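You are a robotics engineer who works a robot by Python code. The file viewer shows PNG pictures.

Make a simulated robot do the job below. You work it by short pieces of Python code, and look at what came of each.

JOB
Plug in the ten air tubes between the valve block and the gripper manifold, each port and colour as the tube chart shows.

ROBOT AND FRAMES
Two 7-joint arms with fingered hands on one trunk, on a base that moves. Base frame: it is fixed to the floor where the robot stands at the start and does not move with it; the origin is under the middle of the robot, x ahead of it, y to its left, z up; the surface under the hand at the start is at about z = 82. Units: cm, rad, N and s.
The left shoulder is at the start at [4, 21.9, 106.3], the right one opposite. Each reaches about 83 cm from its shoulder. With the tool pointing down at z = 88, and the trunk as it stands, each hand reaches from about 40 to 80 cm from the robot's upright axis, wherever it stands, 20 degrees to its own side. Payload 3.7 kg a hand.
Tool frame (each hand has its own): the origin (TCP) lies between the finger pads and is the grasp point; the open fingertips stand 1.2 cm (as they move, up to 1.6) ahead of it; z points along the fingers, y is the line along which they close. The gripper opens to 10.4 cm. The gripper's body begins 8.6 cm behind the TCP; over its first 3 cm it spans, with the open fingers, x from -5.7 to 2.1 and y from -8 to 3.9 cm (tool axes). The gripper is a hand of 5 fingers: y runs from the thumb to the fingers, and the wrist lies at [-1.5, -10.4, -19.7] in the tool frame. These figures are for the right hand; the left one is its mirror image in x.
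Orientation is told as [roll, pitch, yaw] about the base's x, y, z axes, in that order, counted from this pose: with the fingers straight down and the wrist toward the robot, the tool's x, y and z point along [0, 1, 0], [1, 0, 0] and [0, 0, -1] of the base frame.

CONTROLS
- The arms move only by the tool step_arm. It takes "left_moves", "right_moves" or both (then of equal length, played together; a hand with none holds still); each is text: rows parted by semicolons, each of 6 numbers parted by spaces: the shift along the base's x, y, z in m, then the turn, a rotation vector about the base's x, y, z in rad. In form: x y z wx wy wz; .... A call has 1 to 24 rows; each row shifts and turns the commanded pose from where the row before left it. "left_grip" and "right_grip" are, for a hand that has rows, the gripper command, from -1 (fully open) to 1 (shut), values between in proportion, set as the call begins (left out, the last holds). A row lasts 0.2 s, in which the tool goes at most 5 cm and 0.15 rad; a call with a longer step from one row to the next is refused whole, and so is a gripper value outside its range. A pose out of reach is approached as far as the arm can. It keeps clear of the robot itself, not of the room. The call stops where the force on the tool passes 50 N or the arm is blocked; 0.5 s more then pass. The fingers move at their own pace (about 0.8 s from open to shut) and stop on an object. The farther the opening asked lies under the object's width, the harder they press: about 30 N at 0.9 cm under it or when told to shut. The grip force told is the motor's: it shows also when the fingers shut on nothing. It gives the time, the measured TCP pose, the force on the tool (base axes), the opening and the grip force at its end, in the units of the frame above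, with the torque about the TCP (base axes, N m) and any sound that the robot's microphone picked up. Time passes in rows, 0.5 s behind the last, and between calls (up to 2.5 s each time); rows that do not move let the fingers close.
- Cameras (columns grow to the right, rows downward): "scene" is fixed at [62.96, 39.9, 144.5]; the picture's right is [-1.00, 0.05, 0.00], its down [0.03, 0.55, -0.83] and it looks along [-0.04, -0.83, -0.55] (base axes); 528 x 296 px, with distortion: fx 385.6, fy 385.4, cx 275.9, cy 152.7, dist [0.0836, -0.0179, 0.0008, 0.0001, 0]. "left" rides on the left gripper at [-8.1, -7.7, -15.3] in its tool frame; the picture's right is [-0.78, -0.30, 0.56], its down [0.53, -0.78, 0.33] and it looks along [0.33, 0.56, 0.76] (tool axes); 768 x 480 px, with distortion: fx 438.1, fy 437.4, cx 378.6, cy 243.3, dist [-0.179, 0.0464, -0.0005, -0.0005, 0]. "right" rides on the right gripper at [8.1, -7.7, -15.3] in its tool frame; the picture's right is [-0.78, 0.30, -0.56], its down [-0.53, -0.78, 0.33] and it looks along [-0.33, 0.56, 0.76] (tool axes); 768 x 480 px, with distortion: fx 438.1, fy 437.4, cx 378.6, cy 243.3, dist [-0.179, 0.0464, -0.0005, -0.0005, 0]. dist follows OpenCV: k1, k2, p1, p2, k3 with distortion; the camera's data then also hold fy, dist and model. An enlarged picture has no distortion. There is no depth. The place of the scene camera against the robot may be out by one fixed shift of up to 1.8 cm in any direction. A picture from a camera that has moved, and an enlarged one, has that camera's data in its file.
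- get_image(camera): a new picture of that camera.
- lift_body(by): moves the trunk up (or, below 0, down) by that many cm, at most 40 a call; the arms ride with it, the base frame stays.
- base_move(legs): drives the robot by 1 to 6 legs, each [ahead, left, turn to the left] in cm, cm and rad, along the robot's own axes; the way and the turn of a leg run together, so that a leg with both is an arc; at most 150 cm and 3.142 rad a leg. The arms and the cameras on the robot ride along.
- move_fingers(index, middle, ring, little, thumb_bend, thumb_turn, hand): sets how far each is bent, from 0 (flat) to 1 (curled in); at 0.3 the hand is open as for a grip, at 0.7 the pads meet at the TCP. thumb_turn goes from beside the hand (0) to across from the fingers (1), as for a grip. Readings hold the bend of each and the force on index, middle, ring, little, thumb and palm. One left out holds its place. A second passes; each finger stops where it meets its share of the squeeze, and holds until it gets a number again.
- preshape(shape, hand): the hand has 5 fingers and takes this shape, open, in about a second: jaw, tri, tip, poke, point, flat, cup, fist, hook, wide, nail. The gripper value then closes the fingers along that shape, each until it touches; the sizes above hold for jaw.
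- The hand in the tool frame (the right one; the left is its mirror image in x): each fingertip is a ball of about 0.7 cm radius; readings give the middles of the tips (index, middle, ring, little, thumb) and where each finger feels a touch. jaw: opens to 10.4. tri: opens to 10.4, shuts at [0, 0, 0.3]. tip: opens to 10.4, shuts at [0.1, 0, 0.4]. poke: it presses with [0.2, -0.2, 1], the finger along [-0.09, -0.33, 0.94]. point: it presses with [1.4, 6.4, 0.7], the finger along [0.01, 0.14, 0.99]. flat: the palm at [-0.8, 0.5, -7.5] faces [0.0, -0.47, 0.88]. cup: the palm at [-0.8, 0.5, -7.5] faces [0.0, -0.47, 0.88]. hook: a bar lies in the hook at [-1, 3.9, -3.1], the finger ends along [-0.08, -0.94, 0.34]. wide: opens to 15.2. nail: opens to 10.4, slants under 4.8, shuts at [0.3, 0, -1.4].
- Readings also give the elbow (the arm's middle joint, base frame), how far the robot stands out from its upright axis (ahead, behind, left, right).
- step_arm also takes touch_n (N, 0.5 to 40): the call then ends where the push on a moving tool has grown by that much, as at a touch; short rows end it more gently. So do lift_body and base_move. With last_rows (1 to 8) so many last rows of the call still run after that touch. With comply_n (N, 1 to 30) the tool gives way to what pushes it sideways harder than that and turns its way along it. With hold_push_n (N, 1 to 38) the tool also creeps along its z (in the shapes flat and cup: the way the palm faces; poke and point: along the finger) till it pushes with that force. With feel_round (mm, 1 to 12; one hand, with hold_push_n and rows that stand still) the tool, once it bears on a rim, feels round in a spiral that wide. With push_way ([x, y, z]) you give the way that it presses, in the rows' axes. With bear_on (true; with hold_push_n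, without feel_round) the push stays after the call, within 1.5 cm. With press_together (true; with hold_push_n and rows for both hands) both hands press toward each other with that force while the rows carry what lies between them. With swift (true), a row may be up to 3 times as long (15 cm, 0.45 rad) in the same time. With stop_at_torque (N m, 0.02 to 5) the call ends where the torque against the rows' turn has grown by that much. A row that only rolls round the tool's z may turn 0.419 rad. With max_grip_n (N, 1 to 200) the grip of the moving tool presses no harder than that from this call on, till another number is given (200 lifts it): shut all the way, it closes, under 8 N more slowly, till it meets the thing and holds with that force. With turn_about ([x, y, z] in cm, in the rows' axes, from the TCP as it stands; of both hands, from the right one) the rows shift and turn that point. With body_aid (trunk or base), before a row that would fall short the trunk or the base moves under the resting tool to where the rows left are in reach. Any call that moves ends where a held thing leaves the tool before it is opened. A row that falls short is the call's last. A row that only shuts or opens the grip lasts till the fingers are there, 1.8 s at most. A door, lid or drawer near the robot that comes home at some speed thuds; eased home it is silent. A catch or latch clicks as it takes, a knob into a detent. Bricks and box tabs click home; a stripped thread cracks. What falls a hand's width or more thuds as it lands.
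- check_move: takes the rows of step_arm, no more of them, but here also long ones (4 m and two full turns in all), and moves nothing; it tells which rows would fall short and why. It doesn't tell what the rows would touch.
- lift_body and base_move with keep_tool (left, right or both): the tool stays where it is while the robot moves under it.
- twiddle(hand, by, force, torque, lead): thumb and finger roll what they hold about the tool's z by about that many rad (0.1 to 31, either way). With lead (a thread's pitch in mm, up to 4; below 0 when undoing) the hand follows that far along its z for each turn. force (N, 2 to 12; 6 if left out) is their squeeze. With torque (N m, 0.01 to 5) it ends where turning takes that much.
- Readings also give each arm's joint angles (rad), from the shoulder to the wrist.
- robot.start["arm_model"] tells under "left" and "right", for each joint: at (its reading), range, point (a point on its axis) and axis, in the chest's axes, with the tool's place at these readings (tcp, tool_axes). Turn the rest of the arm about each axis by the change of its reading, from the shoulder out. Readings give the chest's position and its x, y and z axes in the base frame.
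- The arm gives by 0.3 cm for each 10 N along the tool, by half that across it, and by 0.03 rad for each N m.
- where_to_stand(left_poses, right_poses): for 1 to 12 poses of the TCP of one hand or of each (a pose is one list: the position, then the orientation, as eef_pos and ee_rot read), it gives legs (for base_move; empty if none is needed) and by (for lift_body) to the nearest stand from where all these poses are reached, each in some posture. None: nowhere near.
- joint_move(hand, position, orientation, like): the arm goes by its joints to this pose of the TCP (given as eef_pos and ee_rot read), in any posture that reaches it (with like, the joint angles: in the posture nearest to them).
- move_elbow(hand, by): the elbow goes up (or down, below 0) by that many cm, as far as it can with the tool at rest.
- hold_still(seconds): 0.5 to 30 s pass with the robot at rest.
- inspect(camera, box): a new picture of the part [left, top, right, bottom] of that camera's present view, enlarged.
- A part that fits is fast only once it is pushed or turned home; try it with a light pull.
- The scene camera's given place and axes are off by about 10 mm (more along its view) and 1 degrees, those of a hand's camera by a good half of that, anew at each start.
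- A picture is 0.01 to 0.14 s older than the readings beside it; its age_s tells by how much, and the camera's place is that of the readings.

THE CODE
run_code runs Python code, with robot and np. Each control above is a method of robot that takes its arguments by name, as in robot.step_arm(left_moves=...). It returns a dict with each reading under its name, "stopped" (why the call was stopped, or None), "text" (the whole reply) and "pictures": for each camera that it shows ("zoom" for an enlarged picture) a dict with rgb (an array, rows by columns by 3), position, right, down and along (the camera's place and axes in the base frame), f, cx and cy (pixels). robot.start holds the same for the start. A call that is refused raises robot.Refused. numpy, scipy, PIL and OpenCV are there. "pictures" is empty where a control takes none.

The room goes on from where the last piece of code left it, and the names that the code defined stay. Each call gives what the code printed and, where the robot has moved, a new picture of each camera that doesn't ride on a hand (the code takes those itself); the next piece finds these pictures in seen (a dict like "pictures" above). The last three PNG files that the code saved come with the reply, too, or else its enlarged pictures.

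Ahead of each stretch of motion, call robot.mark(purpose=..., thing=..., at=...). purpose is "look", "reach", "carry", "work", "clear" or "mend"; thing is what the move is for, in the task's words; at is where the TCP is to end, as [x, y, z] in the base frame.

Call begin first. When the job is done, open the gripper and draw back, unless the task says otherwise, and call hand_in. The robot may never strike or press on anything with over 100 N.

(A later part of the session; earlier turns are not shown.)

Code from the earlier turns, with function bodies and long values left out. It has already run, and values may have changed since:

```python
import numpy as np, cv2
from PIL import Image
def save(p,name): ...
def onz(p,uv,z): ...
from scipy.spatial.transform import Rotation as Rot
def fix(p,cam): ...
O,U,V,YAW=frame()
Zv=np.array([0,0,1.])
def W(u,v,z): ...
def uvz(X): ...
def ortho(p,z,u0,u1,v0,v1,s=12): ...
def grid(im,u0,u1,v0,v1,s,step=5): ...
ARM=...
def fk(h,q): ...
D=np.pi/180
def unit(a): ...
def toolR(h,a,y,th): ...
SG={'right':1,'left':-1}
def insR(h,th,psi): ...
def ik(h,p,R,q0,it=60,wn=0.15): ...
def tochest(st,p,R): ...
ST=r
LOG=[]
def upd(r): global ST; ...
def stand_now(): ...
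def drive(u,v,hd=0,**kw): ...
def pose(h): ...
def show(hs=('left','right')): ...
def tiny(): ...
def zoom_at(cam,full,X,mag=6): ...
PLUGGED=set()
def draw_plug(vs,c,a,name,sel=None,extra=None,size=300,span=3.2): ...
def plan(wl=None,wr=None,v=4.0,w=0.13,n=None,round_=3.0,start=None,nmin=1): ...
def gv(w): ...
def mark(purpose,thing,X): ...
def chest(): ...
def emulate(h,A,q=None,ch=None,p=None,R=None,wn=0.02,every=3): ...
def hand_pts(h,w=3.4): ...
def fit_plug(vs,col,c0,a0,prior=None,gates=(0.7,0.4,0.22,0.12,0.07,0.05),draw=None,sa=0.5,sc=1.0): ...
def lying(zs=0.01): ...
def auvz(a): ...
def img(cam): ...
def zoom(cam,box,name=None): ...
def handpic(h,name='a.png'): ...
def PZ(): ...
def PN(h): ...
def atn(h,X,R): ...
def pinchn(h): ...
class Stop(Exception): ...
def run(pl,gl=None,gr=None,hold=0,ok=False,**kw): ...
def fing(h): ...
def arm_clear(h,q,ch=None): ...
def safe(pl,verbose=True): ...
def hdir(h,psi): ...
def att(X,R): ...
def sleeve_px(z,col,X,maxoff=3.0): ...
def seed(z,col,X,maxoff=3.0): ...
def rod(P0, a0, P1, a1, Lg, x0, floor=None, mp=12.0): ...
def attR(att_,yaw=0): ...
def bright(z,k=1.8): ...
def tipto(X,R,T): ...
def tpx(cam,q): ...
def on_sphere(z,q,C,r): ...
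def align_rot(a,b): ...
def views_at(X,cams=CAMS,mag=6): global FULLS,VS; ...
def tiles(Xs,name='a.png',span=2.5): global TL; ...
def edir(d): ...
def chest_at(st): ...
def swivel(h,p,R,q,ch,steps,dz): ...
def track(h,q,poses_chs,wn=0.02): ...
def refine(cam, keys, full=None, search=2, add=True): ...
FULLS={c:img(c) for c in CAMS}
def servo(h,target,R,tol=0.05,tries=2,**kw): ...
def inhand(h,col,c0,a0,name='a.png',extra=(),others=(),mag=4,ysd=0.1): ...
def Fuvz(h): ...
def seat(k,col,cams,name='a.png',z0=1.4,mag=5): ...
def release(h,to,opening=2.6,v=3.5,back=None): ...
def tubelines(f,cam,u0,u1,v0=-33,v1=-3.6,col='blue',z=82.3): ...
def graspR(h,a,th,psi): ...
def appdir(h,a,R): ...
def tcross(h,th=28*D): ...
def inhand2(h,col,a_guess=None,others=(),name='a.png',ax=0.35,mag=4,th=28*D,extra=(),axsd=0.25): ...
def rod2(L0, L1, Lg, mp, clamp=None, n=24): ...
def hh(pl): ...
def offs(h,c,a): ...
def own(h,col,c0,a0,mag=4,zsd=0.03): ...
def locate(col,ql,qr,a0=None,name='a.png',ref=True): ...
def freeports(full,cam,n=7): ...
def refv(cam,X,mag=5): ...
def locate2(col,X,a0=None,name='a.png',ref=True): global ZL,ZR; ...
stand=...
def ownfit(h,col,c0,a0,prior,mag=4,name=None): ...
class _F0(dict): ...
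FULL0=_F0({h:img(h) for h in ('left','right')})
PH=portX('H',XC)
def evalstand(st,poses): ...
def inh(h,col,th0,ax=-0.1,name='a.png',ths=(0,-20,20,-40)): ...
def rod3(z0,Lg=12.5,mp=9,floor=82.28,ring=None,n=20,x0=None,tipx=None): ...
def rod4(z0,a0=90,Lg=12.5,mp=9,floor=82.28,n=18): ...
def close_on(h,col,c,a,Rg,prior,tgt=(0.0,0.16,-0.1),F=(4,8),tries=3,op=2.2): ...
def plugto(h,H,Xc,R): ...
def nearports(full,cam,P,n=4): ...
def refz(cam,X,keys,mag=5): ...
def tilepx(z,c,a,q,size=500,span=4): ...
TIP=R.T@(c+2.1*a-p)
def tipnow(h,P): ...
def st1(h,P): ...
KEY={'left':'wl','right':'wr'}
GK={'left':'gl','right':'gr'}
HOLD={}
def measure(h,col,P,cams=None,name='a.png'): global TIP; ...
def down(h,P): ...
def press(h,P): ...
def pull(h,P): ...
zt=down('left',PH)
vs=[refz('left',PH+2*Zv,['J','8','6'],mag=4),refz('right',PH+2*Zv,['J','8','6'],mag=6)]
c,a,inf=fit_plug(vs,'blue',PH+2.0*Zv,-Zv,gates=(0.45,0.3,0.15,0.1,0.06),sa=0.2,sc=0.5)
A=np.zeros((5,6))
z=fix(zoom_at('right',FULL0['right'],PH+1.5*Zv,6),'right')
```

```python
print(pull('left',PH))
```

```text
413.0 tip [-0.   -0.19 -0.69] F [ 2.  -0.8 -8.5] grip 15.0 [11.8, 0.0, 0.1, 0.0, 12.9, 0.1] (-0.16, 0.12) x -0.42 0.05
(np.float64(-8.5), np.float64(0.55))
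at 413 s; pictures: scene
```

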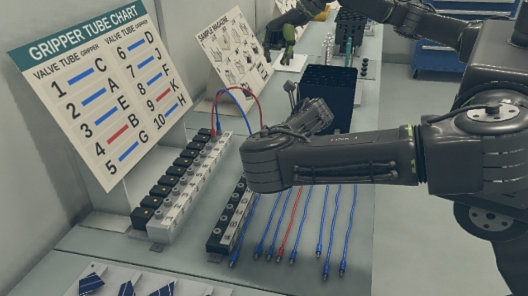

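```python
PLUGGED.add('H')
print(ARM['left']['lim'].round(2).tolist(),ARM['right']['lim'].round(2).tolist())
def dirv(deg): return np.cos(deg*D)*U+np.sin(deg*D)*V
def Lroll(psi,roll,th=28):
    y=dirv(90+psi); a=unit(-Zv*np.cos(roll*D)+y*np.sin(roll*D)); return toolR('left',a,y,th*D)
def Rstand(psi,slope,th=28):
    o=dirv(-psi); a=unit(o*np.cos(slope*D)-Zv*np.sin(slope*D)); return toolR('right',a,dirv(90-psi),th*D)
def poseset(uk,um,ut,vt,us,vs=-18.6,psiL=30,psiM=80):
    psiR=90-psiL; o=dirv(-psiR); S=W(us,vs,84.3); L2=W(us-2,-7,101); S2=np.r_[(L2+19*o)[:2],84.3]
    return [('pick','right',atn('right',W(ut,vt,82.8),attR(80,0))),
     ('hang','right',atn('right',S+8.3*o+34*Zv,attR(72,-psiR))),
     ('L1','left',att(S,insR('left',28*D,psiL*D))),
     ('L2','left',att(L2,Lroll(psiL,25))),
     ('rel','right',atn('right',S2+7*Zv,attR(118,-psiR))),
     ('R2','right',att(S2,Rstand(psiR,75))),
     ('Rm','right',att(W(um,0,87.1),insR('right',28*D,psiM*D))),
     ('Lw','left',att(W(uk-3,10,107),insR('left',28*D,15*D))),
     ('Lv','left',att(W(uk,13,89.7),insR('left',28*D,15*D)))]
QS={'left':np.array([1.4,0.6,-1.55,2.1,0.7,-1.6,2.2]),'right':np.array([1.3,0.6,-1.4,1.9,0.8,-1.3,1.4])}
def evs(st,poses,verbose=True):
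    out=[];worst=9
    for nm,h,(p,R) in poses:
        ch=chest_at(st); pc,Rc=tochest(st,p,R); q,e,pts=ik(h,pc,Rc,QS[h],it=50)
        lo,hi=ARM[h]['lim'].T; mg=np.minimum(q-lo,hi-q); mg[3]=min(q[3]-0.45,hi[3]-q[3]); j=int(mg.argmin()); cl=arm_clear(h,q,ch)
        out.append('%s %.2f(J%d)%s'%(nm,mg[j]-e,j+1,'' if min(cl[:2])>3 else ' clr%.1f'%min(cl[:2]))); worst=min(worst,mg[j]-e)
    if verbose: print(st,' | '.join(out))
    return worst
ps=poseset(28,20,35.8,-27,14)
for st in [(14,-53,-0.25,117),(14,-56,-0.25,117),(14,-56,0,117),(10,-55,-0.12,117),(8,-55,-0.25,117),(14,-59,-0.25,117),(14,-56,-0.12,122)]: evs(st,ps)
tiny()
```

```text
[[-1.15, 2.97], [-0.4, 2.57], [-2.57, 2.57], [0.03, 2.51], [-2.86, 2.86], [-2.01, 2.01], [-3.0, 3.0]] [[-1.15, 2.97], [-0.4, 2.57], [-2.57, 2.57], [0.03, 2.51], [-2.86, 2.86], [-2.01, 2.01], [-3.0, 3.0]]
(14, -53, -0.25, 117) pick 0.02(J4) | hang 0.10(J6) | L1 0.07(J6) clr-0.9 | L2 -1.85(J6) | rel -8.88(J6) | R2 -1.49(J6) | Rm 0.07(J6) | Lw 0.66(J6) | Lv 0.67(J2)
(14, -56, -0.25, 117) pick 0.11(J4) | hang 0.09(J6) | L1 0.10(J6) clr1.8 | L2 -1.44(J6) | rel -3.60(J6) | R2 -0.11(J6) | Rm 0.16(J6) | Lw 0.72(J6) | Lv 0.59(J4)
(14, -56, 0, 117) pick -2.32(J4) | hang 0.08(J6) | L1 0.21(J6) clr2.7 | L2 0.11(J6) | rel -13.97(J6) | R2 -5.03(J6) | Rm -0.19(J6) | Lw 0.38(J2) | Lv 0.00(J4)
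(10, -55, -0.12, 117) pick 0.00(J4) | hang 0.11(J6) | L1 0.09(J6) clr0.7 | L2 -0.68(J6) | rel -7.94(J6) | R2 -1.02(J6) | Rm 0.05(J6) | Lw 0.47(J2) | Lv 0.21(J4)
(8, -55, -0.25, 117) pick 0.09(J4) | hang 0.13(J6) | L1 0.02(J6) clr-0.3 | L2 -0.89(J6) | rel -6.02(J6) | R2 -0.35(J6) | Rm 0.14(J6) | Lw 0.61(J2) | Lv 0.39(J4)
(14, -59, -0.25, 117) pick 0.19(J4) | hang 0.07(J6) | L1 0.17(J6) | L2 0.06(J6) | rel -2.29(J6) | R2 -0.06(J6) | Rm 0.15(J2) | Lw 0.72(J4) | Lv 0.37(J4)
(14, -56, -0.12, 122) pick 0.16(J4) | hang 0.18(J6) | L1 0.33(J4) | L2 0.10(J6) | rel 0.21(J6) | R2 -2.82(J6) clr2.9 | Rm 0.19(J6) | Lw 0.59(J2) | Lv 0.23(J4)
at 413 s; pictures: t.png
```

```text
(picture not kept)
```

```python
def poseset(uk,um,ut,vt,us,vs,psiL,psiR,l2,psiM=78,attrel=100):
    o=dirv(psiL-90); S=W(us,vs,84.3); L2=W(l2[0],l2[1],101); S2=np.r_[(L2+19*o)[:2],84.3]
    return [('pick','right',atn('right',W(ut,vt,82.8),attR(80,0))),
     ('hang','right',atn('right',S+8.3*dirv(-20)+34*Zv,attR(72,-20))),
     ('L1','left',att(S,insR('left',30*D,psiL*D))),
     ('L2','left',att(L2,Lroll(psiL,22,30))),
     ('rel','right',atn('right',S2+7*Zv,attR(attrel,-psiR))),
     ('R2','right',att(S2,toolR('right',unit(o*0.26-Zv*0.97),dirv(90-psiR),28*D))),
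     ('Rm','right',att(W(um,0,87.1),insR('right',28*D,psiM*D))),
     ('Lw','left',att(W(uk-3,10,107),insR('left',28*D,15*D))),
     ('Lv','left',att(W(uk,13,89.7),insR('left',28*D,15*D)))]
for st in [(14,-59,-0.25,120),(14,-58,-0.15,121),(10,-58,-0.25,121),(12,-59,-0.18,122)]:
    for us,vs,psiL,psiR,l2 in [(14,-18.6,35,45,(14,-5)),(16,-18.6,40,40,(16,-5)),(14,-18.6,25,50,(16,-3))]:
        print(us,psiL,psiR,l2,end=' '); evs(st,poseset(28,20,35.8,-27,us,vs,psiL,psiR,l2))
tiny()
```

```text
14 35 45 (14, -5) (14, -59, -0.25, 120) pick 0.26(J4) | hang 0.34(J6) | L1 0.23(J6) | L2 0.07(J6) | rel 0.14(J6) | R2 0.18(J6) | Rm 0.15(J2) | Lw 0.74(J2) | Lv 0.31(J4)
16 40 40 (16, -5) (14, -59, -0.25, 120) pick 0.26(J4) | hang 0.35(J6) | L1 0.15(J6) clr2.2 | L2 -1.03(J6) | rel 0.23(J6) | R2 0.31(J6) | Rm 0.15(J2) | Lw 0.74(J2) | Lv 0.31(J4)
14 25 50 (16, -3) (14, -59, -0.25, 120) pick 0.26(J4) | hang 0.34(J6) | L1 0.24(J4) | L2 0.32(J6) | rel 0.12(J6) | R2 0.13(J6) | Rm 0.15(J2) | Lw 0.74(J2) | Lv 0.31(J4)
14 35 45 (14, -5) (14, -58, -0.15, 121) pick 0.20(J4) | hang 0.33(J6) | L1 0.29(J6) | L2 0.11(J6) | rel 0.08(J6) | R2 0.13(J6) | Rm 0.26(J6) | Lw 0.59(J2) | Lv 0.12(J4)
16 40 40 (16, -5) (14, -58, -0.15, 121) pick 0.20(J4) | hang 0.33(J6) | L1 0.21(J6) | L2 0.01(J6) | rel 0.17(J6) | R2 0.27(J6) | Rm 0.26(J6) | Lw 0.59(J2) | Lv 0.12(J4)
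14 25 50 (16, -3) (14, -58, -0.15, 121) pick 0.20(J4) | hang 0.33(J6) | L1 0.30(J4) | L2 0.35(J6) | rel 0.06(J6) | R2 0.08(J6) | Rm 0.26(J6) | Lw 0.59(J2) | Lv 0.12(J4)
14 35 45 (14, -5) (10, -58, -0.25, 121) pick 0.26(J4) | hang 0.36(J6) | L1 0.22(J6) clr2.6 | L2 0.02(J6) | rel 0.15(J6) | R2 0.23(J6) | Rm 0.27(J2) | Lw 0.63(J2) | Lv 0.15(J4)
16 40 40 (16, -5) (10, -58, -0.25, 121) pick 0.26(J4) | hang 0.36(J6) | L1 0.17(J6) clr2.1 | L2 -2.08(J6) | rel 0.27(J6) | R2 0.39(J6) | Rm 0.27(J2) | Lw 0.63(J2) | Lv 0.15(J4)
14 25 50 (16, -3) (10, -58, -0.25, 121) pick 0.26(J4) | hang 0.36(J6) | L1 0.33(J4) | L2 0.26(J6) | rel 0.11(J6) | R2 0.17(J6) | Rm 0.27(J2) | Lw 0.63(J2) | Lv 0.15(J4)
14 35 45 (14, -5) (12, -59, -0.18, 122) pick 0.27(J4) | hang 0.35(J6) | L1 0.30(J6) | L2 0.12(J6) | rel 0.12(J6) | R2 0.21(J6) | Rm 0.28(J2) | Lw 0.56(J2) | Lv -0.24(J4)
16 40 40 (16, -5) (12, -59, -0.18, 122) pick 0.27(J4) | hang 0.35(J6) | L1 0.23(J6) | L2 0.03(J6) | rel 0.24(J6) | R2 0.36(J6) | Rm 0.28(J2) | Lw 0.56(J2) | Lv -0.24(J4)
14 25 50 (16, -3) (12, -59, -0.18, 122) pick 0.27(J4) | hang 0.35(J6) | L1 0.37(J4) | L2 0.36(J6) | rel 0.08(J6) | R2 0.15(J6) | Rm 0.28(J2) | Lw 0.56(J2) | Lv -0.24(J4)
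at 413 s; pictures: t.png
```

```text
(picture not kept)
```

```python
RLw=insR('left',28*D,27*D)
mark('clear','manifold port H',W(4,-8,95))
wp=release('left',[att(W(15,-7,96),insR('left',30*D,33*D)),att(W(4,-8,95),RLw)],opening=2.4)
pl=plan(wp,None,v=4)
if safe(pl):
    run(pl,ok=True)
    Rp=attR(80,0); mark('reach','right plug of the blue tube for 8-F',atn('right',W(35.8,-27,82.8),Rp)[0])
    drive(14,-59,-0.25); upd(robot.lift_body(by=3)); upd(robot.preshape(shape='nail',hand='right')); print(stand_now()); show()
    save(img('right'),'b.png'); save(img('left'),'c.png')
    fl=img('left'); o=ortho(fix(fl,'left'),82.4,-6,48,-34,2,s=16); Image.fromarray(grid(o,-6,48,-34,2,16,2)).save('a.png')
    pl=plan(wr=[atn('right',W(37,-22,100),attR(88,0)),atn('right',W(35.6,-27,87.5),Rp)]); print(safe(pl))
```

```text
left rows 9 arm clr wafer/table [20.7 15.5] hand clr wafer/chart/tent [17.7 18.4 29. ] err 0.4 q [ 1.27  1.14 -1.48  2.51  0.56 -1.55  2.27] elbow [-30. -23. 113.]
left hand would fall short: row 9 (row 9: joint 4 at its end (1 is at the shoulder); short by 1.0 cm and 0.017 rad; the last pose is in reach with the trunk moved by 5.0 cm; with body_aid the robot looks for a place from which the rows are in reach)
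at 416 s; pictures: scene
```

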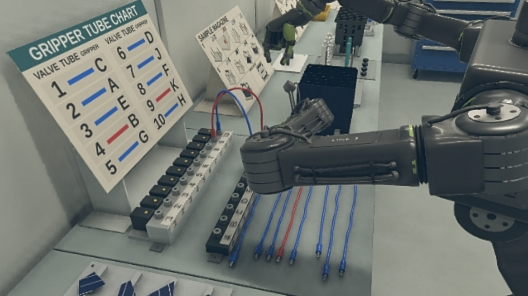

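```python
pl=plan(wp[:2]+[att(W(8,-4,94),RLw)],None,v=4)
if safe(pl):
    run(pl,ok=True)
    Rp=attR(80,0); mark('reach','right plug of the blue tube for 8-F',atn('right',W(35.8,-27,82.8),Rp)[0])
    drive(14,-59,-0.25); upd(robot.lift_body(by=3)); upd(robot.preshape(shape='nail',hand='right')); print(stand_now()); show()
    save(img('right'),'b.png'); save(img('left'),'c.png')
    fl=img('left'); o=ortho(fix(fl,'left'),82.4,-6,48,-34,2,s=16); Image.fromarray(grid(o,-6,48,-34,2,16,2)).save('a.png')
    pl=plan(wr=[atn('right',W(37,-22,100),attR(88,0)),atn('right',W(35.6,-27,87.5),Rp)]); print(safe(pl))
```

```text
left rows 8 arm clr wafer/table [20.7 15.4] hand clr wafer/chart/tent [17.5 18.3 28.9] err 0.0 q [ 1.28  0.97 -1.48  2.34  0.56 -1.54  2.26] elbow [-26. -19. 111.]
drive None [ 13.65 -58.75  -0.26 116.69]
(np.float64(13.650238777170069), np.float64(-58.729438122885846), np.float64(-0.2562181700470173), 119.7)
left uvz [ 7.71 -9.98 97.89] F [0.1, -0.2, 0.3] T [-0.01, 0.02, -0.03] open 2.29 grip 0.0 q [ 1.48  0.99 -1.68  2.35  0.62 -1.48  2.34] elbow [-27. -25. 118.]
right uvz [ 44.22  -8.23 110.86] F [-0.3, 1.1, 0.0] T [-0.01, -0.01, 0.02] open 9.12 grip 0.1 q [ 1.46  0.81 -1.09  1.71  1.21 -1.34  0.96] elbow [ 62. -44. 118.]
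right rows 10 arm clr wafer/table [13.3 17.8] hand clr wafer/chart/tent [ 7.  34.5 19.6] err 0.0 q [ 1.04  0.82 -1.61  2.37  0.35 -1.52  1.28] elbow [ 62. -47. 108.]
True
at 425 s; pictures: scene, b.png, c.png, a.png
```

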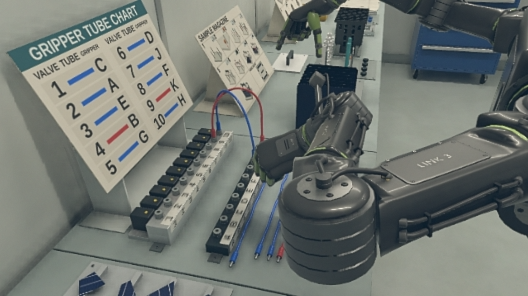

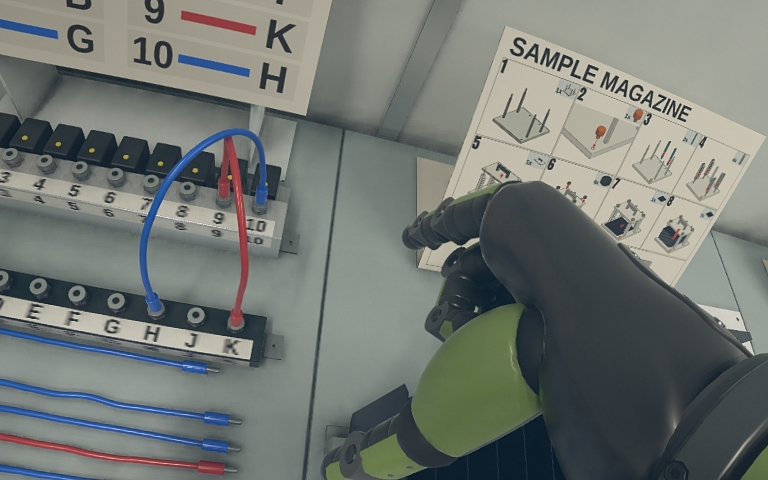

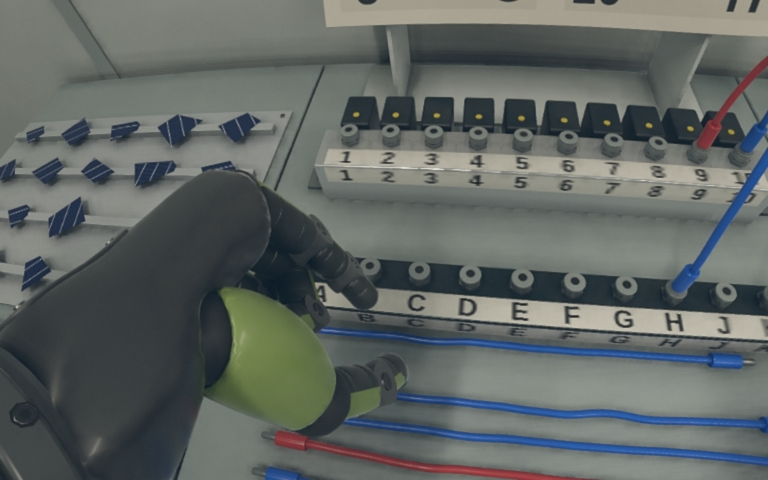

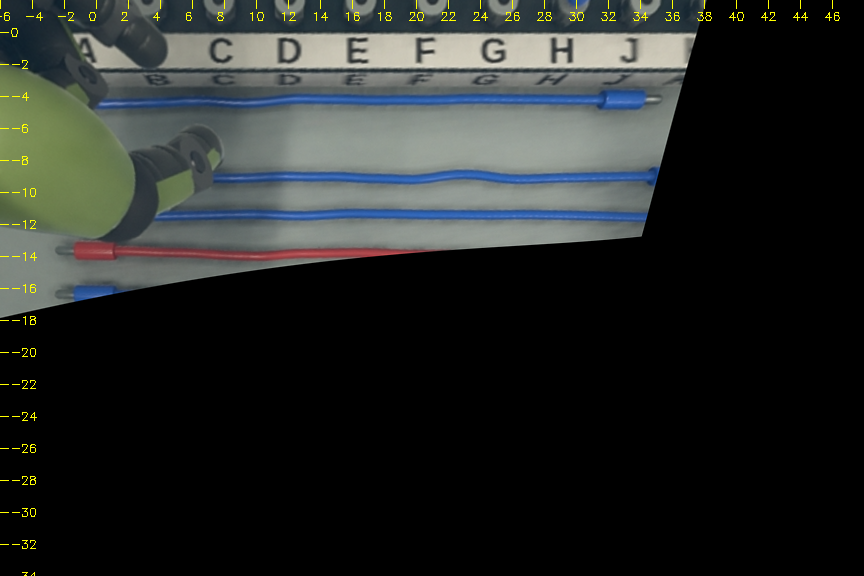

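```python
def findlying(col,X,h='right',a0=None):
    z=fix(zoom_at(h,FULL0[h],X,3),h); S=seed(z,col,X,2.5); o_=z['position']; S=o_+(S-o_)*(82.57-o_[2])/(S[2]-o_[2])
    c,a,inf=fit_plug([z],col,S,U if a0 is None else a0,prior=lying(),sa=0.2); print('lying',uvz(c).round(2),auvz(a).round(2),inf)
    draw_plug([z],c,a,'a.png',size=450,span=5); return c,a,inf
run(pl,gr=gv(2.3),hold=1); show(['right'])
cP,aP,inf=findlying('blue',W(35.8,-27,82.57))
f=img('right'); o=ortho(fix(f,'right'),82.5,10,46,-34,-10,s=20); Image.fromarray(grid(o,10,46,-34,-10,20,2)).save('b.png')
```

```text
right uvz [ 36.11 -27.01  86.21] F [0.4, 0.2, 0.1] T [0.02, 0.0, -0.01] open 2.24 grip 0.1 q [ 1.01  0.83 -1.58  2.37  0.34 -1.52  1.26] elbow [ 62. -47. 108.]
lying [ 35.54 -27.01  82.57] [1.   0.09 0.  ] {'n': [308], 'rms': [0.018], 'sd_tip': 0.029}
at 430 s; pictures: scene, a.png, b.png
```

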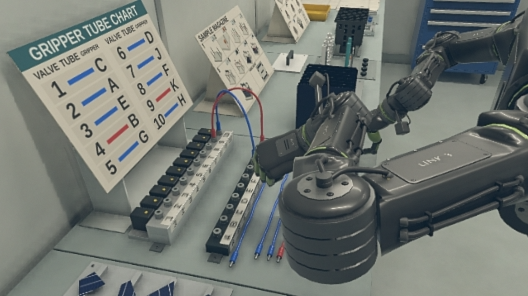

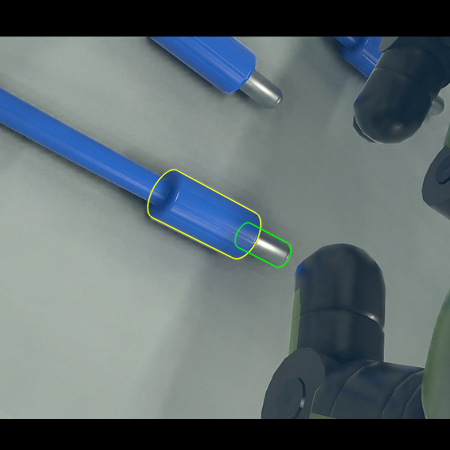

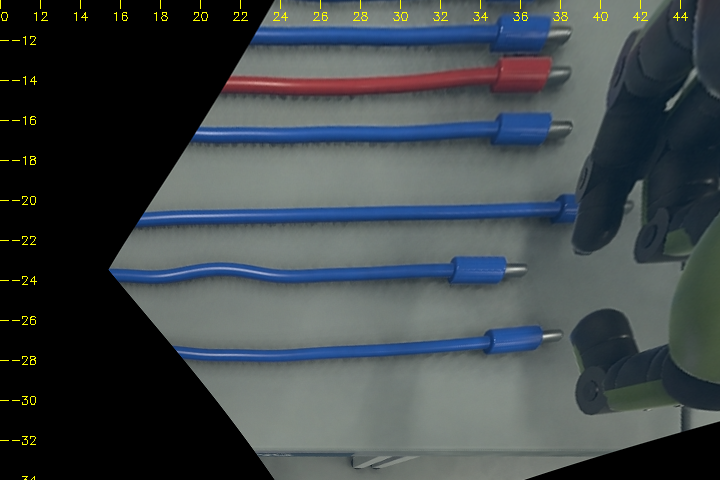

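```python
def nailpick(c,a,dv=0.0,du=0.0,att_=80,op=2.2):
    yaw=np.degrees(np.arctan2(a@V,a@U)); Rp=attR(att_,yaw); X=c+dv*Rp[:,1]+du*a
    pl=plan(wr=[atn('right',np.r_[X[:2],83.7],Rp)],v=2.5)
    if not safe(pl,verbose=False): raise Stop('unsafe')
    run(pl,gr=gv(op)); run({'right':np.tile([0,0,-0.003,0,0,0],(6,1))},touch_n=4)
    print('down',pinchn('right').round(2),ST['right_finger forces'],ST['right_touch'])
    if pinchn('right')[2]>83.05: raise Stop('nails high')
    run({'right':np.zeros((4,6))},gr=1,max_grip_n=5,hold_push_n=3,push_way=[0,0,-1],ok=True)
    run({'right':np.tile([0,0,0.008,0,0,0],(3,1))},ok=True); print('open',ST['right_opening'],'grip',ST['right_grip_force']); fing('right')
    return Rp
Rp=nailpick(cP,aP,dv=-0.25,du=0.1); handpic('right','b.png')
```

```text
["stopped in row 4 (right hand): the force on the tool changed by as much as was asked; the commanded pose now lies on the row's line, as far along as the tool got"]
down [ 35.76 -27.17  83.04] [1.8, 0.0, 0.0, 0.0, 0.1, 0.0] [[0.13, 3.71, -1.72], None, None, None, None]
open 0.53 grip 4.3
right tips [[0.42, 0.75, -1.23], [0.24, -1.28, -1.55]] F [4.8, 0.1, 0.1, 0.0, 4.8, 0.0] touch [[0.09, 0.25, -0.75], None, None, None, [-0.12, -0.72, -0.82]] pinch [ 35.8  -27.23  85.44] touch z [np.float64(84.88), np.float64(84.99)]
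at 436 s; pictures: scene, b.png
```

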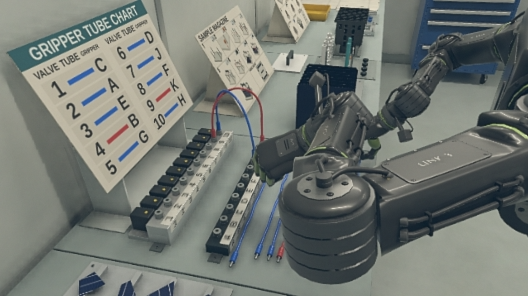

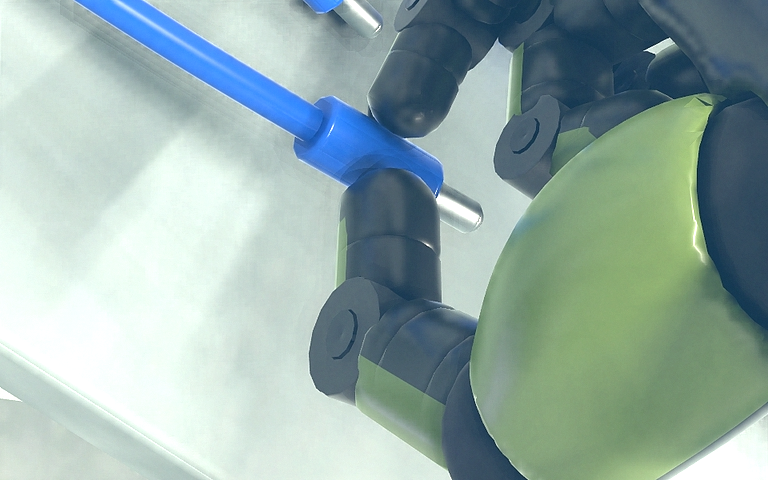

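```python
def innail(col,name='a.png'):
    h='right'; p,R=pose(h); t=np.array(ST[h+'_fingertips']); mid=(t[0]+t[4])/2; c0=p+R@(mid+[-0.2,0,0.3]); a0=-R[:,0]
    z=fix(zoom_at(h,FULL0[h],c0,4),h)
    def pr(c,a): d=R.T@(c-p)-mid; return np.array([d[1]/0.05,(R.T@a)[1]/0.1])
    c,a,inf=fit_plug([z],col,c0,a0,prior=pr,gates=(0.45,0.3,0.2,0.12,0.06),sa=0.3,sc=0.8); d=R.T@(c-p)
    print('nail hold: tool c',d.round(2),'ahead of balls',round(d[2]-mid[2],2),'a',(R.T@a).round(2),inf); draw_plug([z],c,a,name,size=400); return c,a
c,a=innail('blue')
```

```text
nail hold: tool c [ 0.55 -0.29 -0.79] ahead of balls 0.6 a [-1.    0.03  0.05] {'n': [156], 'rms': [0.015], 'sd_tip': 0.15}
at 436 s; pictures: a.png
```

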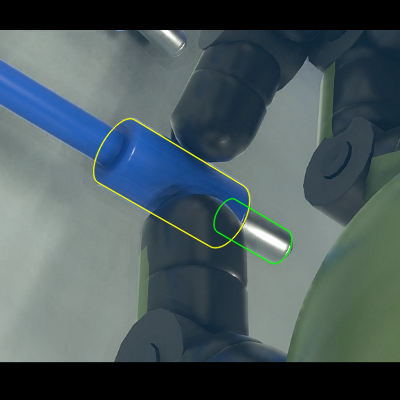

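```python
mark('mend','right plug of the blue tube for 8-F',pose('right')[0]-2.6*Zv)
A=np.zeros((3,6)); A[:,:3]=(-2.0*Zv-0.5*V)/300
run({'right':A},gr=1,max_grip_n=3,ok=True)
run({'right':np.zeros((6,6))},gr=1,max_grip_n=3,hold_push_n=7,push_way=[0,0,-1],ok=True); print(pinchn('right').round(2),Fuvz('right').round(1)); fing('right')
run({'right':np.tile([0,0,0.008,0,0,0],(3,1))},gr=1,max_grip_n=6,ok=True); print('open',ST['right_opening'],'grip',ST['right_grip_force']); fing('right')
c,a=innail('blue')
```

```text
[ 35.8  -27.73  82.99] [ 0.6 -0.9  7.7]
right tips [[0.35, 0.91, -1.39], [0.24, -1.31, -1.49]] F [5.4, 0.0, 0.0, 0.0, 7.4, 0.0] touch [[0.12, 0.31, -0.91], None, None, None, [0.11, -0.75, -0.96]] pinch [ 35.8  -27.73  82.99] touch z [np.float64(82.58), np.float64(82.63)]
open 0.51 grip 6.5
right tips [[0.37, 0.75, -1.27], [0.24, -1.31, -1.49]] F [4.7, 0.1, 0.1, 0.0, 4.9, 0.0] touch [[-0.03, 0.3, -0.75], None, None, None, [-0.08, -0.88, -0.66]] pinch [ 35.76 -27.74  85.24] touch z [np.float64(84.7), np.float64(84.63)]
nail hold: tool c [ 0.52 -0.31 -0.72] ahead of balls 0.66 a [-1.    0.01  0.05] {'n': [163], 'rms': [0.018], 'sd_tip': 0.152}
at 440 s; pictures: scene, a.png
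```

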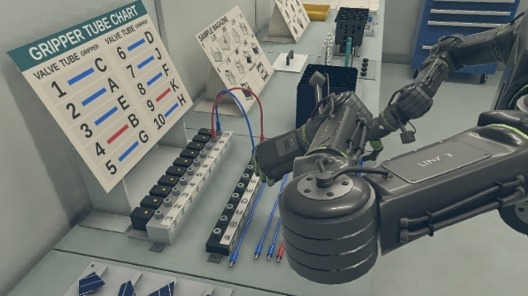

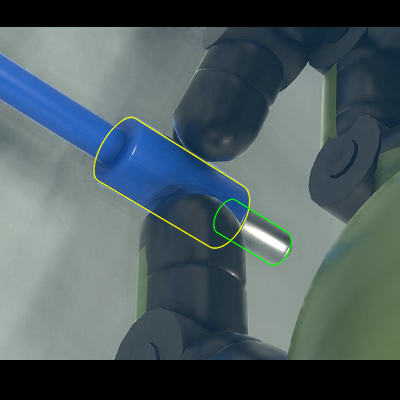

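```python
A=np.zeros((2,6)); A[:,:3]=(-1.9*Zv-0.3*V)/200
run({'right':A},ok=True)
run({'right':np.zeros((2,6))},gr=gv(2.1),ok=True)
cP,aP,inf=findlying('blue',W(35.6,-28.2,82.57))
p,R=pose('right'); e=(cP-(p+R@PN('right')))@R[:,1]+0.2; print('y err',round(e,2))
A=np.tile([0,0,-0.003,0,0,0],(5,1)).astype(float); A[0,:3]+=e*R[:,1]/100
run({'right':A},touch_n=4); print('down',pinchn('right').round(2),ST['right_finger forces'],ST['right_touch'])
if pinchn('right')[2]<82.92:
    run({'right':np.zeros((4,6))},gr=1,max_grip_n=5,hold_push_n=3,push_way=[0,0,-1],ok=True)
    run({'right':np.tile([0,0,0.008,0,0,0],(3,1))},ok=True); print('open',ST['right_opening'],'grip',ST['right_grip_force']); fing('right')
    c,a=innail('blue')
```

```text
lying [ 35.6  -28.23  82.57] [1.   0.05 0.  ] {'n': [268], 'rms': [0.019], 'sd_tip': 0.038}
y err -0.06
["stopped in row 5 (right hand): the force on the tool changed by as much as was asked; the commanded pose now lies on the row's line, as far along as the tool got"]
down [ 35.67 -27.91  82.76] [1.8, 0.0, 0.0, 0.0, 0.0, 0.0] [[0.62, 1.32, -0.73], None, None, None, None]
open 0.64 grip 5.3
right tips [[0.39, 0.93, -1.49], [0.36, -1.25, -1.56]] F [4.3, 0.1, 0.0, 0.0, 4.2, 0.1] touch [[0.42, 0.4, -1.36], None, None, None, [0.31, -0.68, -1.38]] pinch [ 35.78 -28.07  85.04] touch z [np.float64(85.02), np.float64(85.06)]
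nail hold: tool c [ 0.37 -0.18 -1.21] ahead of balls 0.32 a [-0.99 -0.02  0.12] {'n': [150], 'rms': [0.017], 'sd_tip': 0.134}
at 447 s; pictures: scene, a.png
```

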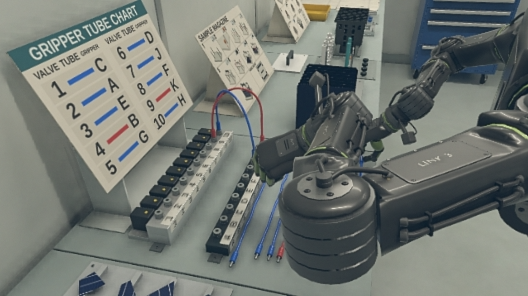

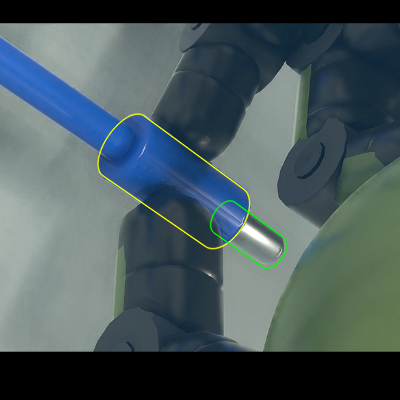

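```python
S=W(14,-18.6,84.3); Rq=attR(72,-20); XR=S+8.3*dirv(-20)
pl=plan(wr=[atn('right',W(33,-28,97),attR(80,0)),atn('right',W(27,-26,110),attR(74,-8)),atn('right',XR+37.2*Zv,Rq)],v=3.0,round_=5)
print(hh(pl))
if safe(pl) and hh(pl)>1.5:
    mark('carry','blue tube for 8-F',atn('right',XR+34*Zv,Rq)[0])
    run(pl,gr=1,max_grip_n=10,hold=4); show(); fing('right')
    save(img('left'),'b.png'); save(img('right'),'c.png')
```

```text
7.0
right rows 15 arm clr wafer/table [12.5 17.1] hand clr wafer/chart/tent [ 8.8 42.3 39.2] err 0.34 q [ 2.24  0.1  -1.56  1.76  1.62 -1.89  1.55] elbow [ 43. -37. 140.]
left uvz [  7.63 -10.08  97.93] F [-0.2, -0.5, 0.2] T [-0.01, 0.0, -0.02] open 2.29 grip 0.0 q [ 1.48  0.98 -1.69  2.35  0.61 -1.48  2.34] elbow [-26. -24. 118.]
right uvz [ 22.25 -21.66 120.13] F [0.1, 0.3, 0.0] T [-0.01, 0.03, 0.0] open 0.6 grip 4.3 q [ 2.34  0.1  -1.65  1.76  1.7  -1.78  1.54] elbow [ 43. -38. 142.]
right tips [[0.39, 0.93, -1.49], [0.36, -1.25, -1.56]] F [4.6, 0.0, 0.0, 0.1, 4.1, 0.1] touch [[0.4, 0.43, -0.98], None, None, None, [0.42, -0.76, -1.14]] pinch [ 21.63 -21.44 121.34] touch z [np.float64(120.94), np.float64(121.09)]
at 453 s; pictures: scene, b.png, c.png
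```

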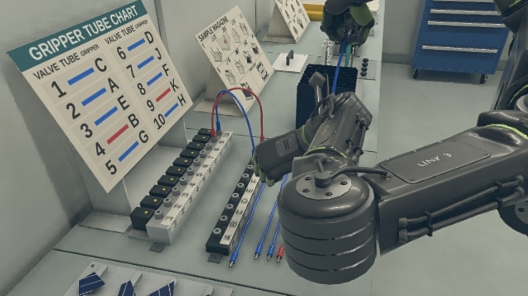

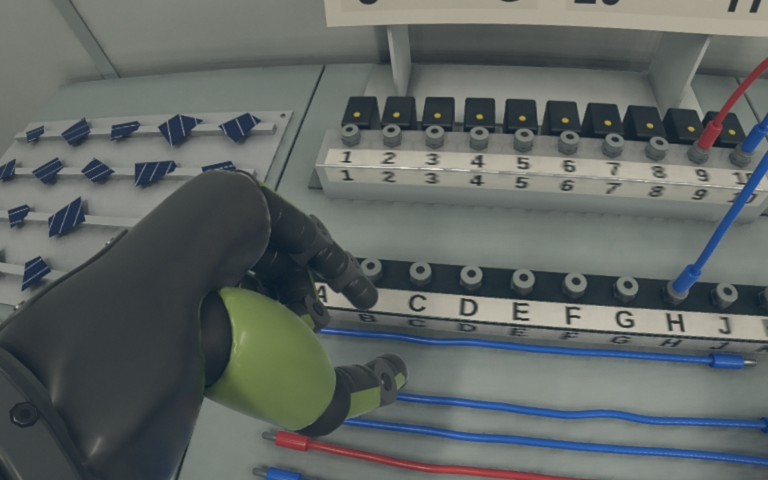

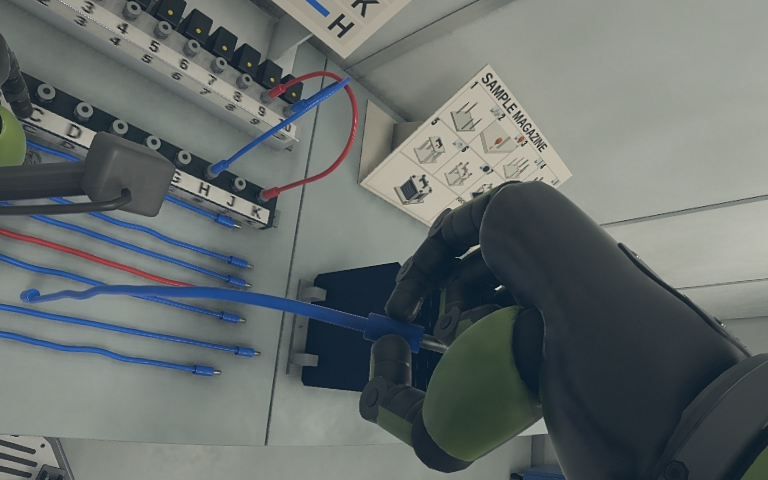

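```python
X=onz(fix(img('right'),'right'),(30,296),87.2); print(uvz(X).round(2))
S=np.r_[X[:2],84.35]; Rg=insR('left',29*D,27*D); b=appdir('left',-Zv,Rg)
p,R=pose('right')
pl=plan([att(S-5.5*b+5*Zv,Rg)],[(p-3.2*Zv,R)],v=3.0,nmin=6)
print(hh(pl))
if safe(pl) and hh(pl)>1.5:
    mark('reach','left plug of the blue tube for 8-F',att(S,Rg)[0])
    run(pl,gl=gv(2.4),hold=2); show()
    cL,aL=locate2('blue',S); save(FULLS['left'],'b.png')
```

```text
[ 12.71 -19.85  87.2 ]
9.3
left rows 7 arm clr wafer/table [42.6 16.6] hand clr wafer/chart/tent [36.6 28.8 50.8] err 2.72 q [ 0.98  0.87 -1.74  2.51  0.07 -1.8   2.54] elbow [-25. -26. 107.]
right rows 7 arm clr wafer/table [35.6 39.4] hand clr wafer/chart/tent [30.6 44.9 44.1] err 0.0 q [ 2.35  0.09 -1.75  1.84  1.7  -1.67  1.61] elbow [ 42. -38. 142.]
left hand would fall short: row 5, 6, 7 (row 5: joint 4 at its end (1 is at the shoulder); short by 2.7 cm and 0.0 rad; the last pose is in reach with the trunk moved by -30.0 cm; with body_aid the robot looks for a place from which the rows are in reach)
at 454 s; pictures: scene
```

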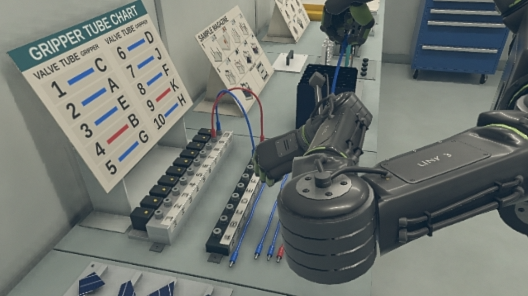

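```python
S=W(18,-18.5,84.35); sh=S-X; sh[2]=0
pl=plan([att(S-4.5*b+4*Zv,Rg)],[(p+sh-0.6*Zv,R),(p+sh-3.2*Zv,R)],v=3.0,nmin=10,round_=1.5)
print(hh(pl))
if safe(pl) and hh(pl)>1.5:
    mark('reach','left plug of the blue tube for 8-F',att(S,Rg)[0])
    run(pl,gl=gv(2.4),hold=2); show()
    cL,aL=locate2('blue',S); save(FULLS['left'],'b.png')
```

```text
9.9
left rows 10 arm clr wafer/table [36.9 14. ] hand clr wafer/chart/tent [30.2 28.4 50.2] err 0.0 q [ 0.96  0.64 -1.65  2.4   0.13 -1.86  2.51] elbow [-18. -24. 105.]
right rows 10 arm clr wafer/table [35.2 39.4] hand clr wafer/chart/tent [26.4 43.7 39.7] err 0.0 q [ 2.33  0.24 -1.79  1.9   1.63 -1.64  1.52] elbow [ 46. -39. 141.]
left uvz [ 13.96 -20.69  88.56] F [0.5, -0.1, 0.2] T [0.03, -0.03, 0.01] open 2.29 grip 0.0 q [ 1.17  0.62 -1.86  2.4   0.24 -1.82  2.7 ] elbow [-17. -21. 109.]
right uvz [ 27.68 -20.28 117.  ] F [0.3, -0.1, -0.3] T [-0.02, -0.02, -0.01] open 0.6 grip 4.4 q [ 2.28  0.24 -1.74  1.88  1.61 -1.72  1.52] elbow [ 47. -39. 140.]
plug [ 16.9  -18.59  84.3 ] [ 0.01 -0.06 -1.  ] {'n': [182, 164], 'rms': [0.014, 0.018], 'sd_tip': 0.062}
at 458 s; pictures: scene, a.png, b.png
```

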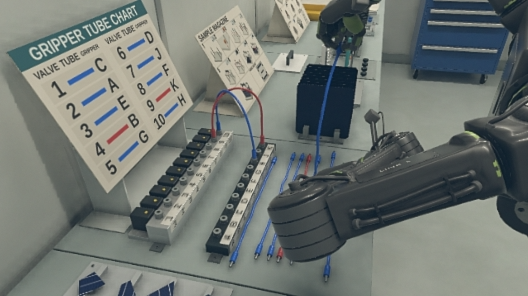

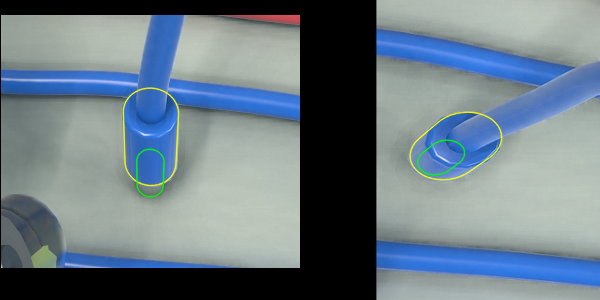

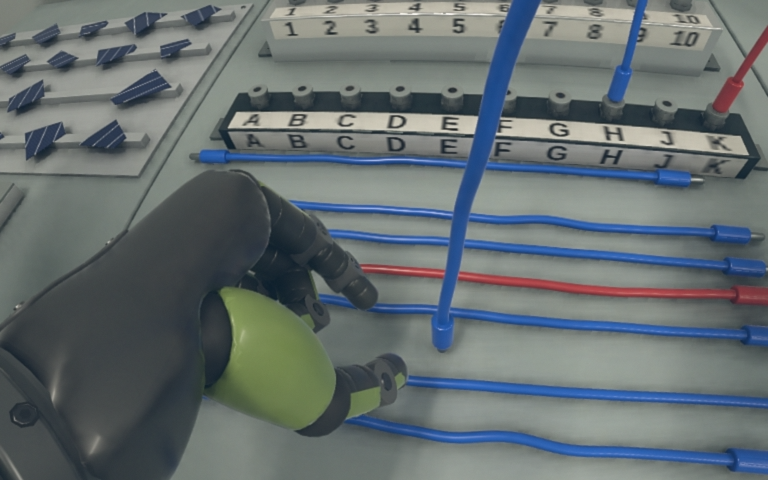

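```python
def close_on(h,col,c,a,Rg,prior,tgt=(0.0,0.17,-0.1),F=(4,8),tries=3,op=2.2,via=2.2):
    tgt=np.array(tgt); b=appdir(h,a,Rg); G=c-tgt[0]*a-tgt[1]*b-tgt[2]*Rg[:,1]
    p,R=pose(h); wp=[att(G,Rg)]
    if via and np.linalg.norm(p-G)>via+1.5: wp=[att(G-via*b-0.5*a,Rg)]+wp
    pl=plan(**{KEY[h]:wp},v=1.8,round_=1.2)
    if not safe(pl,verbose=False): safe(pl); raise Stop('unsafe')
    run(pl,hold=1,**{GK[h]:gv(op)})
    for i in range(tries+1):
        c,a,inf=ownfit(h,col,c,a,prior,name='a.png'); o=offs(h,c,a); e=o-tgt; print(ST['time_s'],'offs',o.round(2),uvz(c).round(2),auvz(a).round(2),inf['n'])
        if inf['n'][0]<40: raise Stop('poor fit')
        if (abs(e[1])<0.075 and abs(e[2])<0.2 and abs(e[0])<0.22) or i==tries: break
        A=np.zeros((1,6)); A[0,:3]=(e[0]*a+e[1]*b+e[2]*Rg[:,1])/100; run({h:A},hold=1)
    if abs(e[1])>0.13: raise Stop('not centred')
    for f in F:
        run({h:np.zeros((1,6))},max_grip_n=f,**{GK[h]:1}); print(ST['time_s'],f,'grip',ST[h+'_grip_force'],ST[h+'_finger forces'][0],'open',ST[h+'_opening'],tcross(h))
    c2,a2,th=inh(h,col,28*D,ths=(0,),name='b.png'); p,R=pose(h)
    c2=c2+a2*((c-c2)@a2); HOLD[h]=(R.T@(c2-p),R.T@a2); print('hold',HOLD[h][0].round(2))
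    return c2,a2
Rg=graspR('left',aL,28*D,25*D)
cL,aL=close_on('left','blue',cL,aL,Rg,stand)
```

```text
459.3 offs [ 0.    0.14 -0.11] [ 16.86 -18.59  84.38] [ 0.01 -0.06 -1.  ] [162]
460.7 4 grip 3.8 3.8 open 0.64 (0.11, 0.14)
461.4 8 grip 5.6 7.9 open 0.56 (0.08, 0.14)
left c [ 17.15 -18.58  84.75] a [-0.   -0.09 -1.  ] tool c [-0.41 -0.26  0.2 ] axial -0.33 cross 0.21 theta 29.4 skew -1.0 [114]
hold [-0.23 -0.26  0.53]
at 461 s; pictures: scene, a.png, b.png
```

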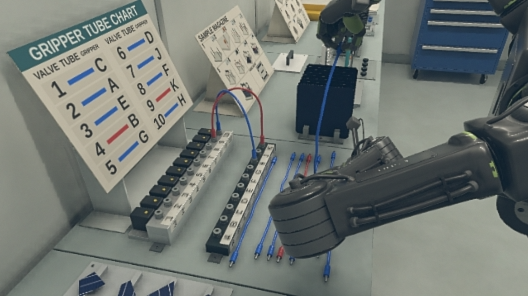

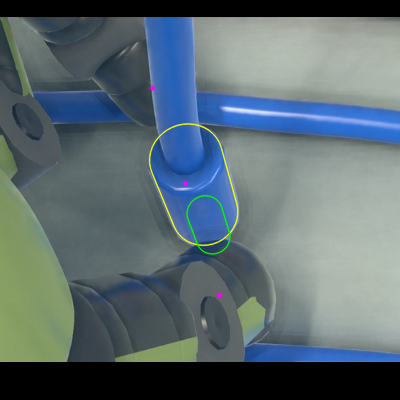

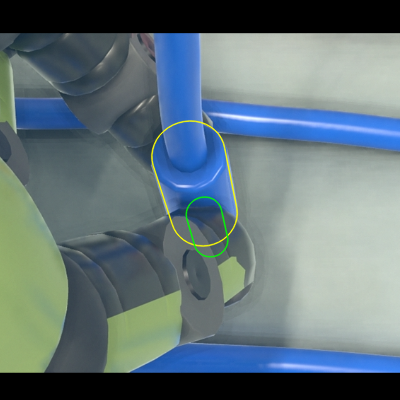

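```python
def aa(pl):
    # least clearance between the two arms (hand spheres and forearms) along a plan
    N=len(next(iter(pl.values()))); c,Rc=chest(); S_={}
    for h in ('left','right'):
        A=pl.get(h,np.zeros((N,6))); o=emulate(h,A,every=0); p,R=pose(h); HPn=hand_pts(h); L=[]
        for r_,x in zip(A,o):
            p=p+r_[:3]*100;R=Rot.from_rotvec(r_[3:]).as_matrix()@R; pts=fk(h,x[0])[2]@Rc.T+c; t=np.linspace(0,1,6)[:,None]
            L.append(np.vstack([np.c_[p+HPn[:,:3]@R.T,HPn[:,3]],np.c_[pts[3]+t*(pts[5]-pts[3]),np.full(6,5.8)]]))
        S_[h]=L
    d=[(np.linalg.norm(A[:,None,:3]-B[None,:,:3],axis=2)-A[:,3:]-B[:,3][None]).min() for A,B in zip(S_['left'],S_['right'])]
    return round(float(min(d)),1),int(np.argmin(d))
def holdR(h,a,y):
    at_=HOLD[h][1]; th=np.arctan2(-SG[h]*at_[0],at_[2]); return toolR(h,a,y,th)
p,RL=pose('left'); y=dirv(90+25); RL2=holdR('left',unit(-Zv*np.cos(12*D)+y*np.sin(12*D)),y)
L2=W(14,-5.5,103); S2=W(25.4,-19.8,84.3)
pl=plan([att(W(15.5,-15,91),RL),att(W(14,-7,99),RL2),att(L2,RL2)],[atn('right',W(33,-21,112),attR(82,-25)),atn('right',W(33,-21,100),attR(96,-32)),atn('right',W(29,-21,91),attR(102,-35))],v=3.0,w=0.1,round_=4)
print(hh(pl),aa(pl),safe(pl)); tiny()
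```

```text
left rows 12 arm clr wafer/table [33.7 14.7] hand clr wafer/chart/tent [27.2 25.9 43.5] err 0.0 q [ 1.35  0.72 -1.41  2.19  0.45 -1.7   2.14] elbow [-19. -21. 114.]
right rows 12 arm clr wafer/table [13.5 20.1] hand clr wafer/chart/tent [10.9 36.4 34.4] err 0.0 q [ 1.54  0.47 -1.97  2.21  0.65 -1.51  2.35] elbow [ 55. -35. 118.]
2.3 (2.3, 7) True
at 461 s; pictures: scene, t.png
```

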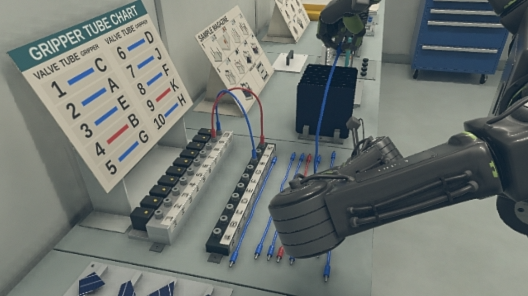

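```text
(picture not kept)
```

```python
pl=plan([att(W(15.5,-15,91),RL),att(W(14,-7,99),RL2),att(L2,RL2)],[atn('right',W(34,-21,112),attR(84,-25)),atn('right',W(35,-21,100),attR(98,-32)),atn('right',W(29,-21,91),attR(102,-35))],v=3.0,w=0.1,round_=4)
if aa(pl)[0]>2 and safe(pl,False):
    mark('carry','blue tube for 8-F',att(L2,RL2)[0])
    run(pl,hold=1); show(); print(tcross('left'),ST['left_grip_force'])
    c,a,thL=inh('left','blue',29*D,ths=(0,),name='a.png')
    if abs(thL-29*D)<10*D:
        mark('reach','second plug of the blue tube for 8-F',S2)
        upd(robot.preshape(shape='tip',hand='right')); upd(robot.hold_still(seconds=0.5))
        c,a,thL=inh('left','blue',32*D,ths=(0,),name='a.png')
    save(img('right'),'b.png'); save(img('left'),'c.png')
```

```text
['heard: thud', 'stopped in row 9 (left hand): the held thing left the tool; the commanded pose is now the measured one']
left uvz [ 14.5  -10.72  95.66] F [-0.4, 0.4, 0.5] T [0.0, 0.01, 0.05] open 0.0 grip 5.1 q [ 1.41  0.7  -1.73  2.26  0.46 -1.64  2.45] elbow [-19. -20. 115.]
right uvz [ 34.76 -21.14 100.85] F [-0.2, 0.3, 0.1] T [0.0, 0.0, 0.01] open 0.53 grip 4.8 q [ 1.96  0.64 -1.96  2.3   1.05 -1.42  2.05] elbow [ 59. -41. 129.]
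Traceback (most recent call last):
  File "code208", line 4, in <module>
    run(pl,hold=1); show(); print(tcross('left'),ST['left_grip_force'])
    ~~~^^^^^^^^^^^
  File "code50", line 14, in run
    show(list(pl)); raise Stop(r['stopped'])
                    ^^^^^^^^^^^^^^^^^^^^^^^^
Stop: stopped in row 9 (left hand): the held thing left the tool; the commanded pose is now the measured one
at 464 s; pictures: scene
```

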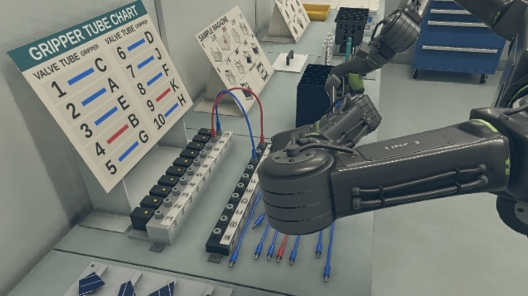

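```python
fing('left'); fing('right')
save(img('right'),'b.png'); save(img('left'),'c.png'); zoom('scene',[200,130,380,296],'a.png')
for r in LOG[-6:]: print(r['time_s'],r['left_opening'],r['left_grip_force'],r['left_finger forces'],r['left_fingertips'][0],r['left_fingertips'][4])
```

```text
left tips [[-0.16, 0.46, 0.42], [0.01, -0.81, 0.27]] F [0.0, 0.0, 0.0, 0.0, 0.0, 0.1] touch None pinch [ 14.64 -10.63  95.35] touch z []
right tips [[0.46, 0.75, -1.38], [0.36, -1.25, -1.56]] F [3.5, 0.0, 0.0, 0.0, 3.4, 0.0] touch [[0.38, 0.27, -1.1], None, None, None, [0.34, -0.8, -1.14]] pinch [ 34.65 -21.09 102.22] touch z [np.float64(101.98), np.float64(102.01)]
451.5 2.29 0.0 [0.0, 0.0, 0.0, 0.0, 0.0, 0.0] [-0.03, 1.94, 0.43] [-0.01, -2.03, 0.37]
457.8 2.29 0.0 [0.1, 0.0, 0.0, 0.0, 0.1, 0.1] [-0.03, 1.94, 0.43] [-0.01, -2.03, 0.37]
459.3 2.14 0.0 [0.0, 0.1, 0.1, 0.0, 0.0, 0.1] [0.0, 1.8, 0.34] [-0.02, -1.93, 0.29]
460.7 0.64 3.8 [3.8, 0.0, 0.0, 0.1, 4.0, 0.1] [-0.16, 0.93, 0.43] [-0.04, -1.49, 0.29]
461.4 0.56 5.6 [7.9, 0.0, 0.0, 0.0, 8.1, 0.1] [-0.1, 0.71, 0.43] [-0.03, -1.31, 0.34]
463.6 0.0 5.1 [0.0, 0.0, 0.0, 0.0, 0.0, 0.1] [-0.16, 0.46, 0.42] [0.01, -0.81, 0.27]
at 464 s; pictures: b.png, c.png, a.png
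```

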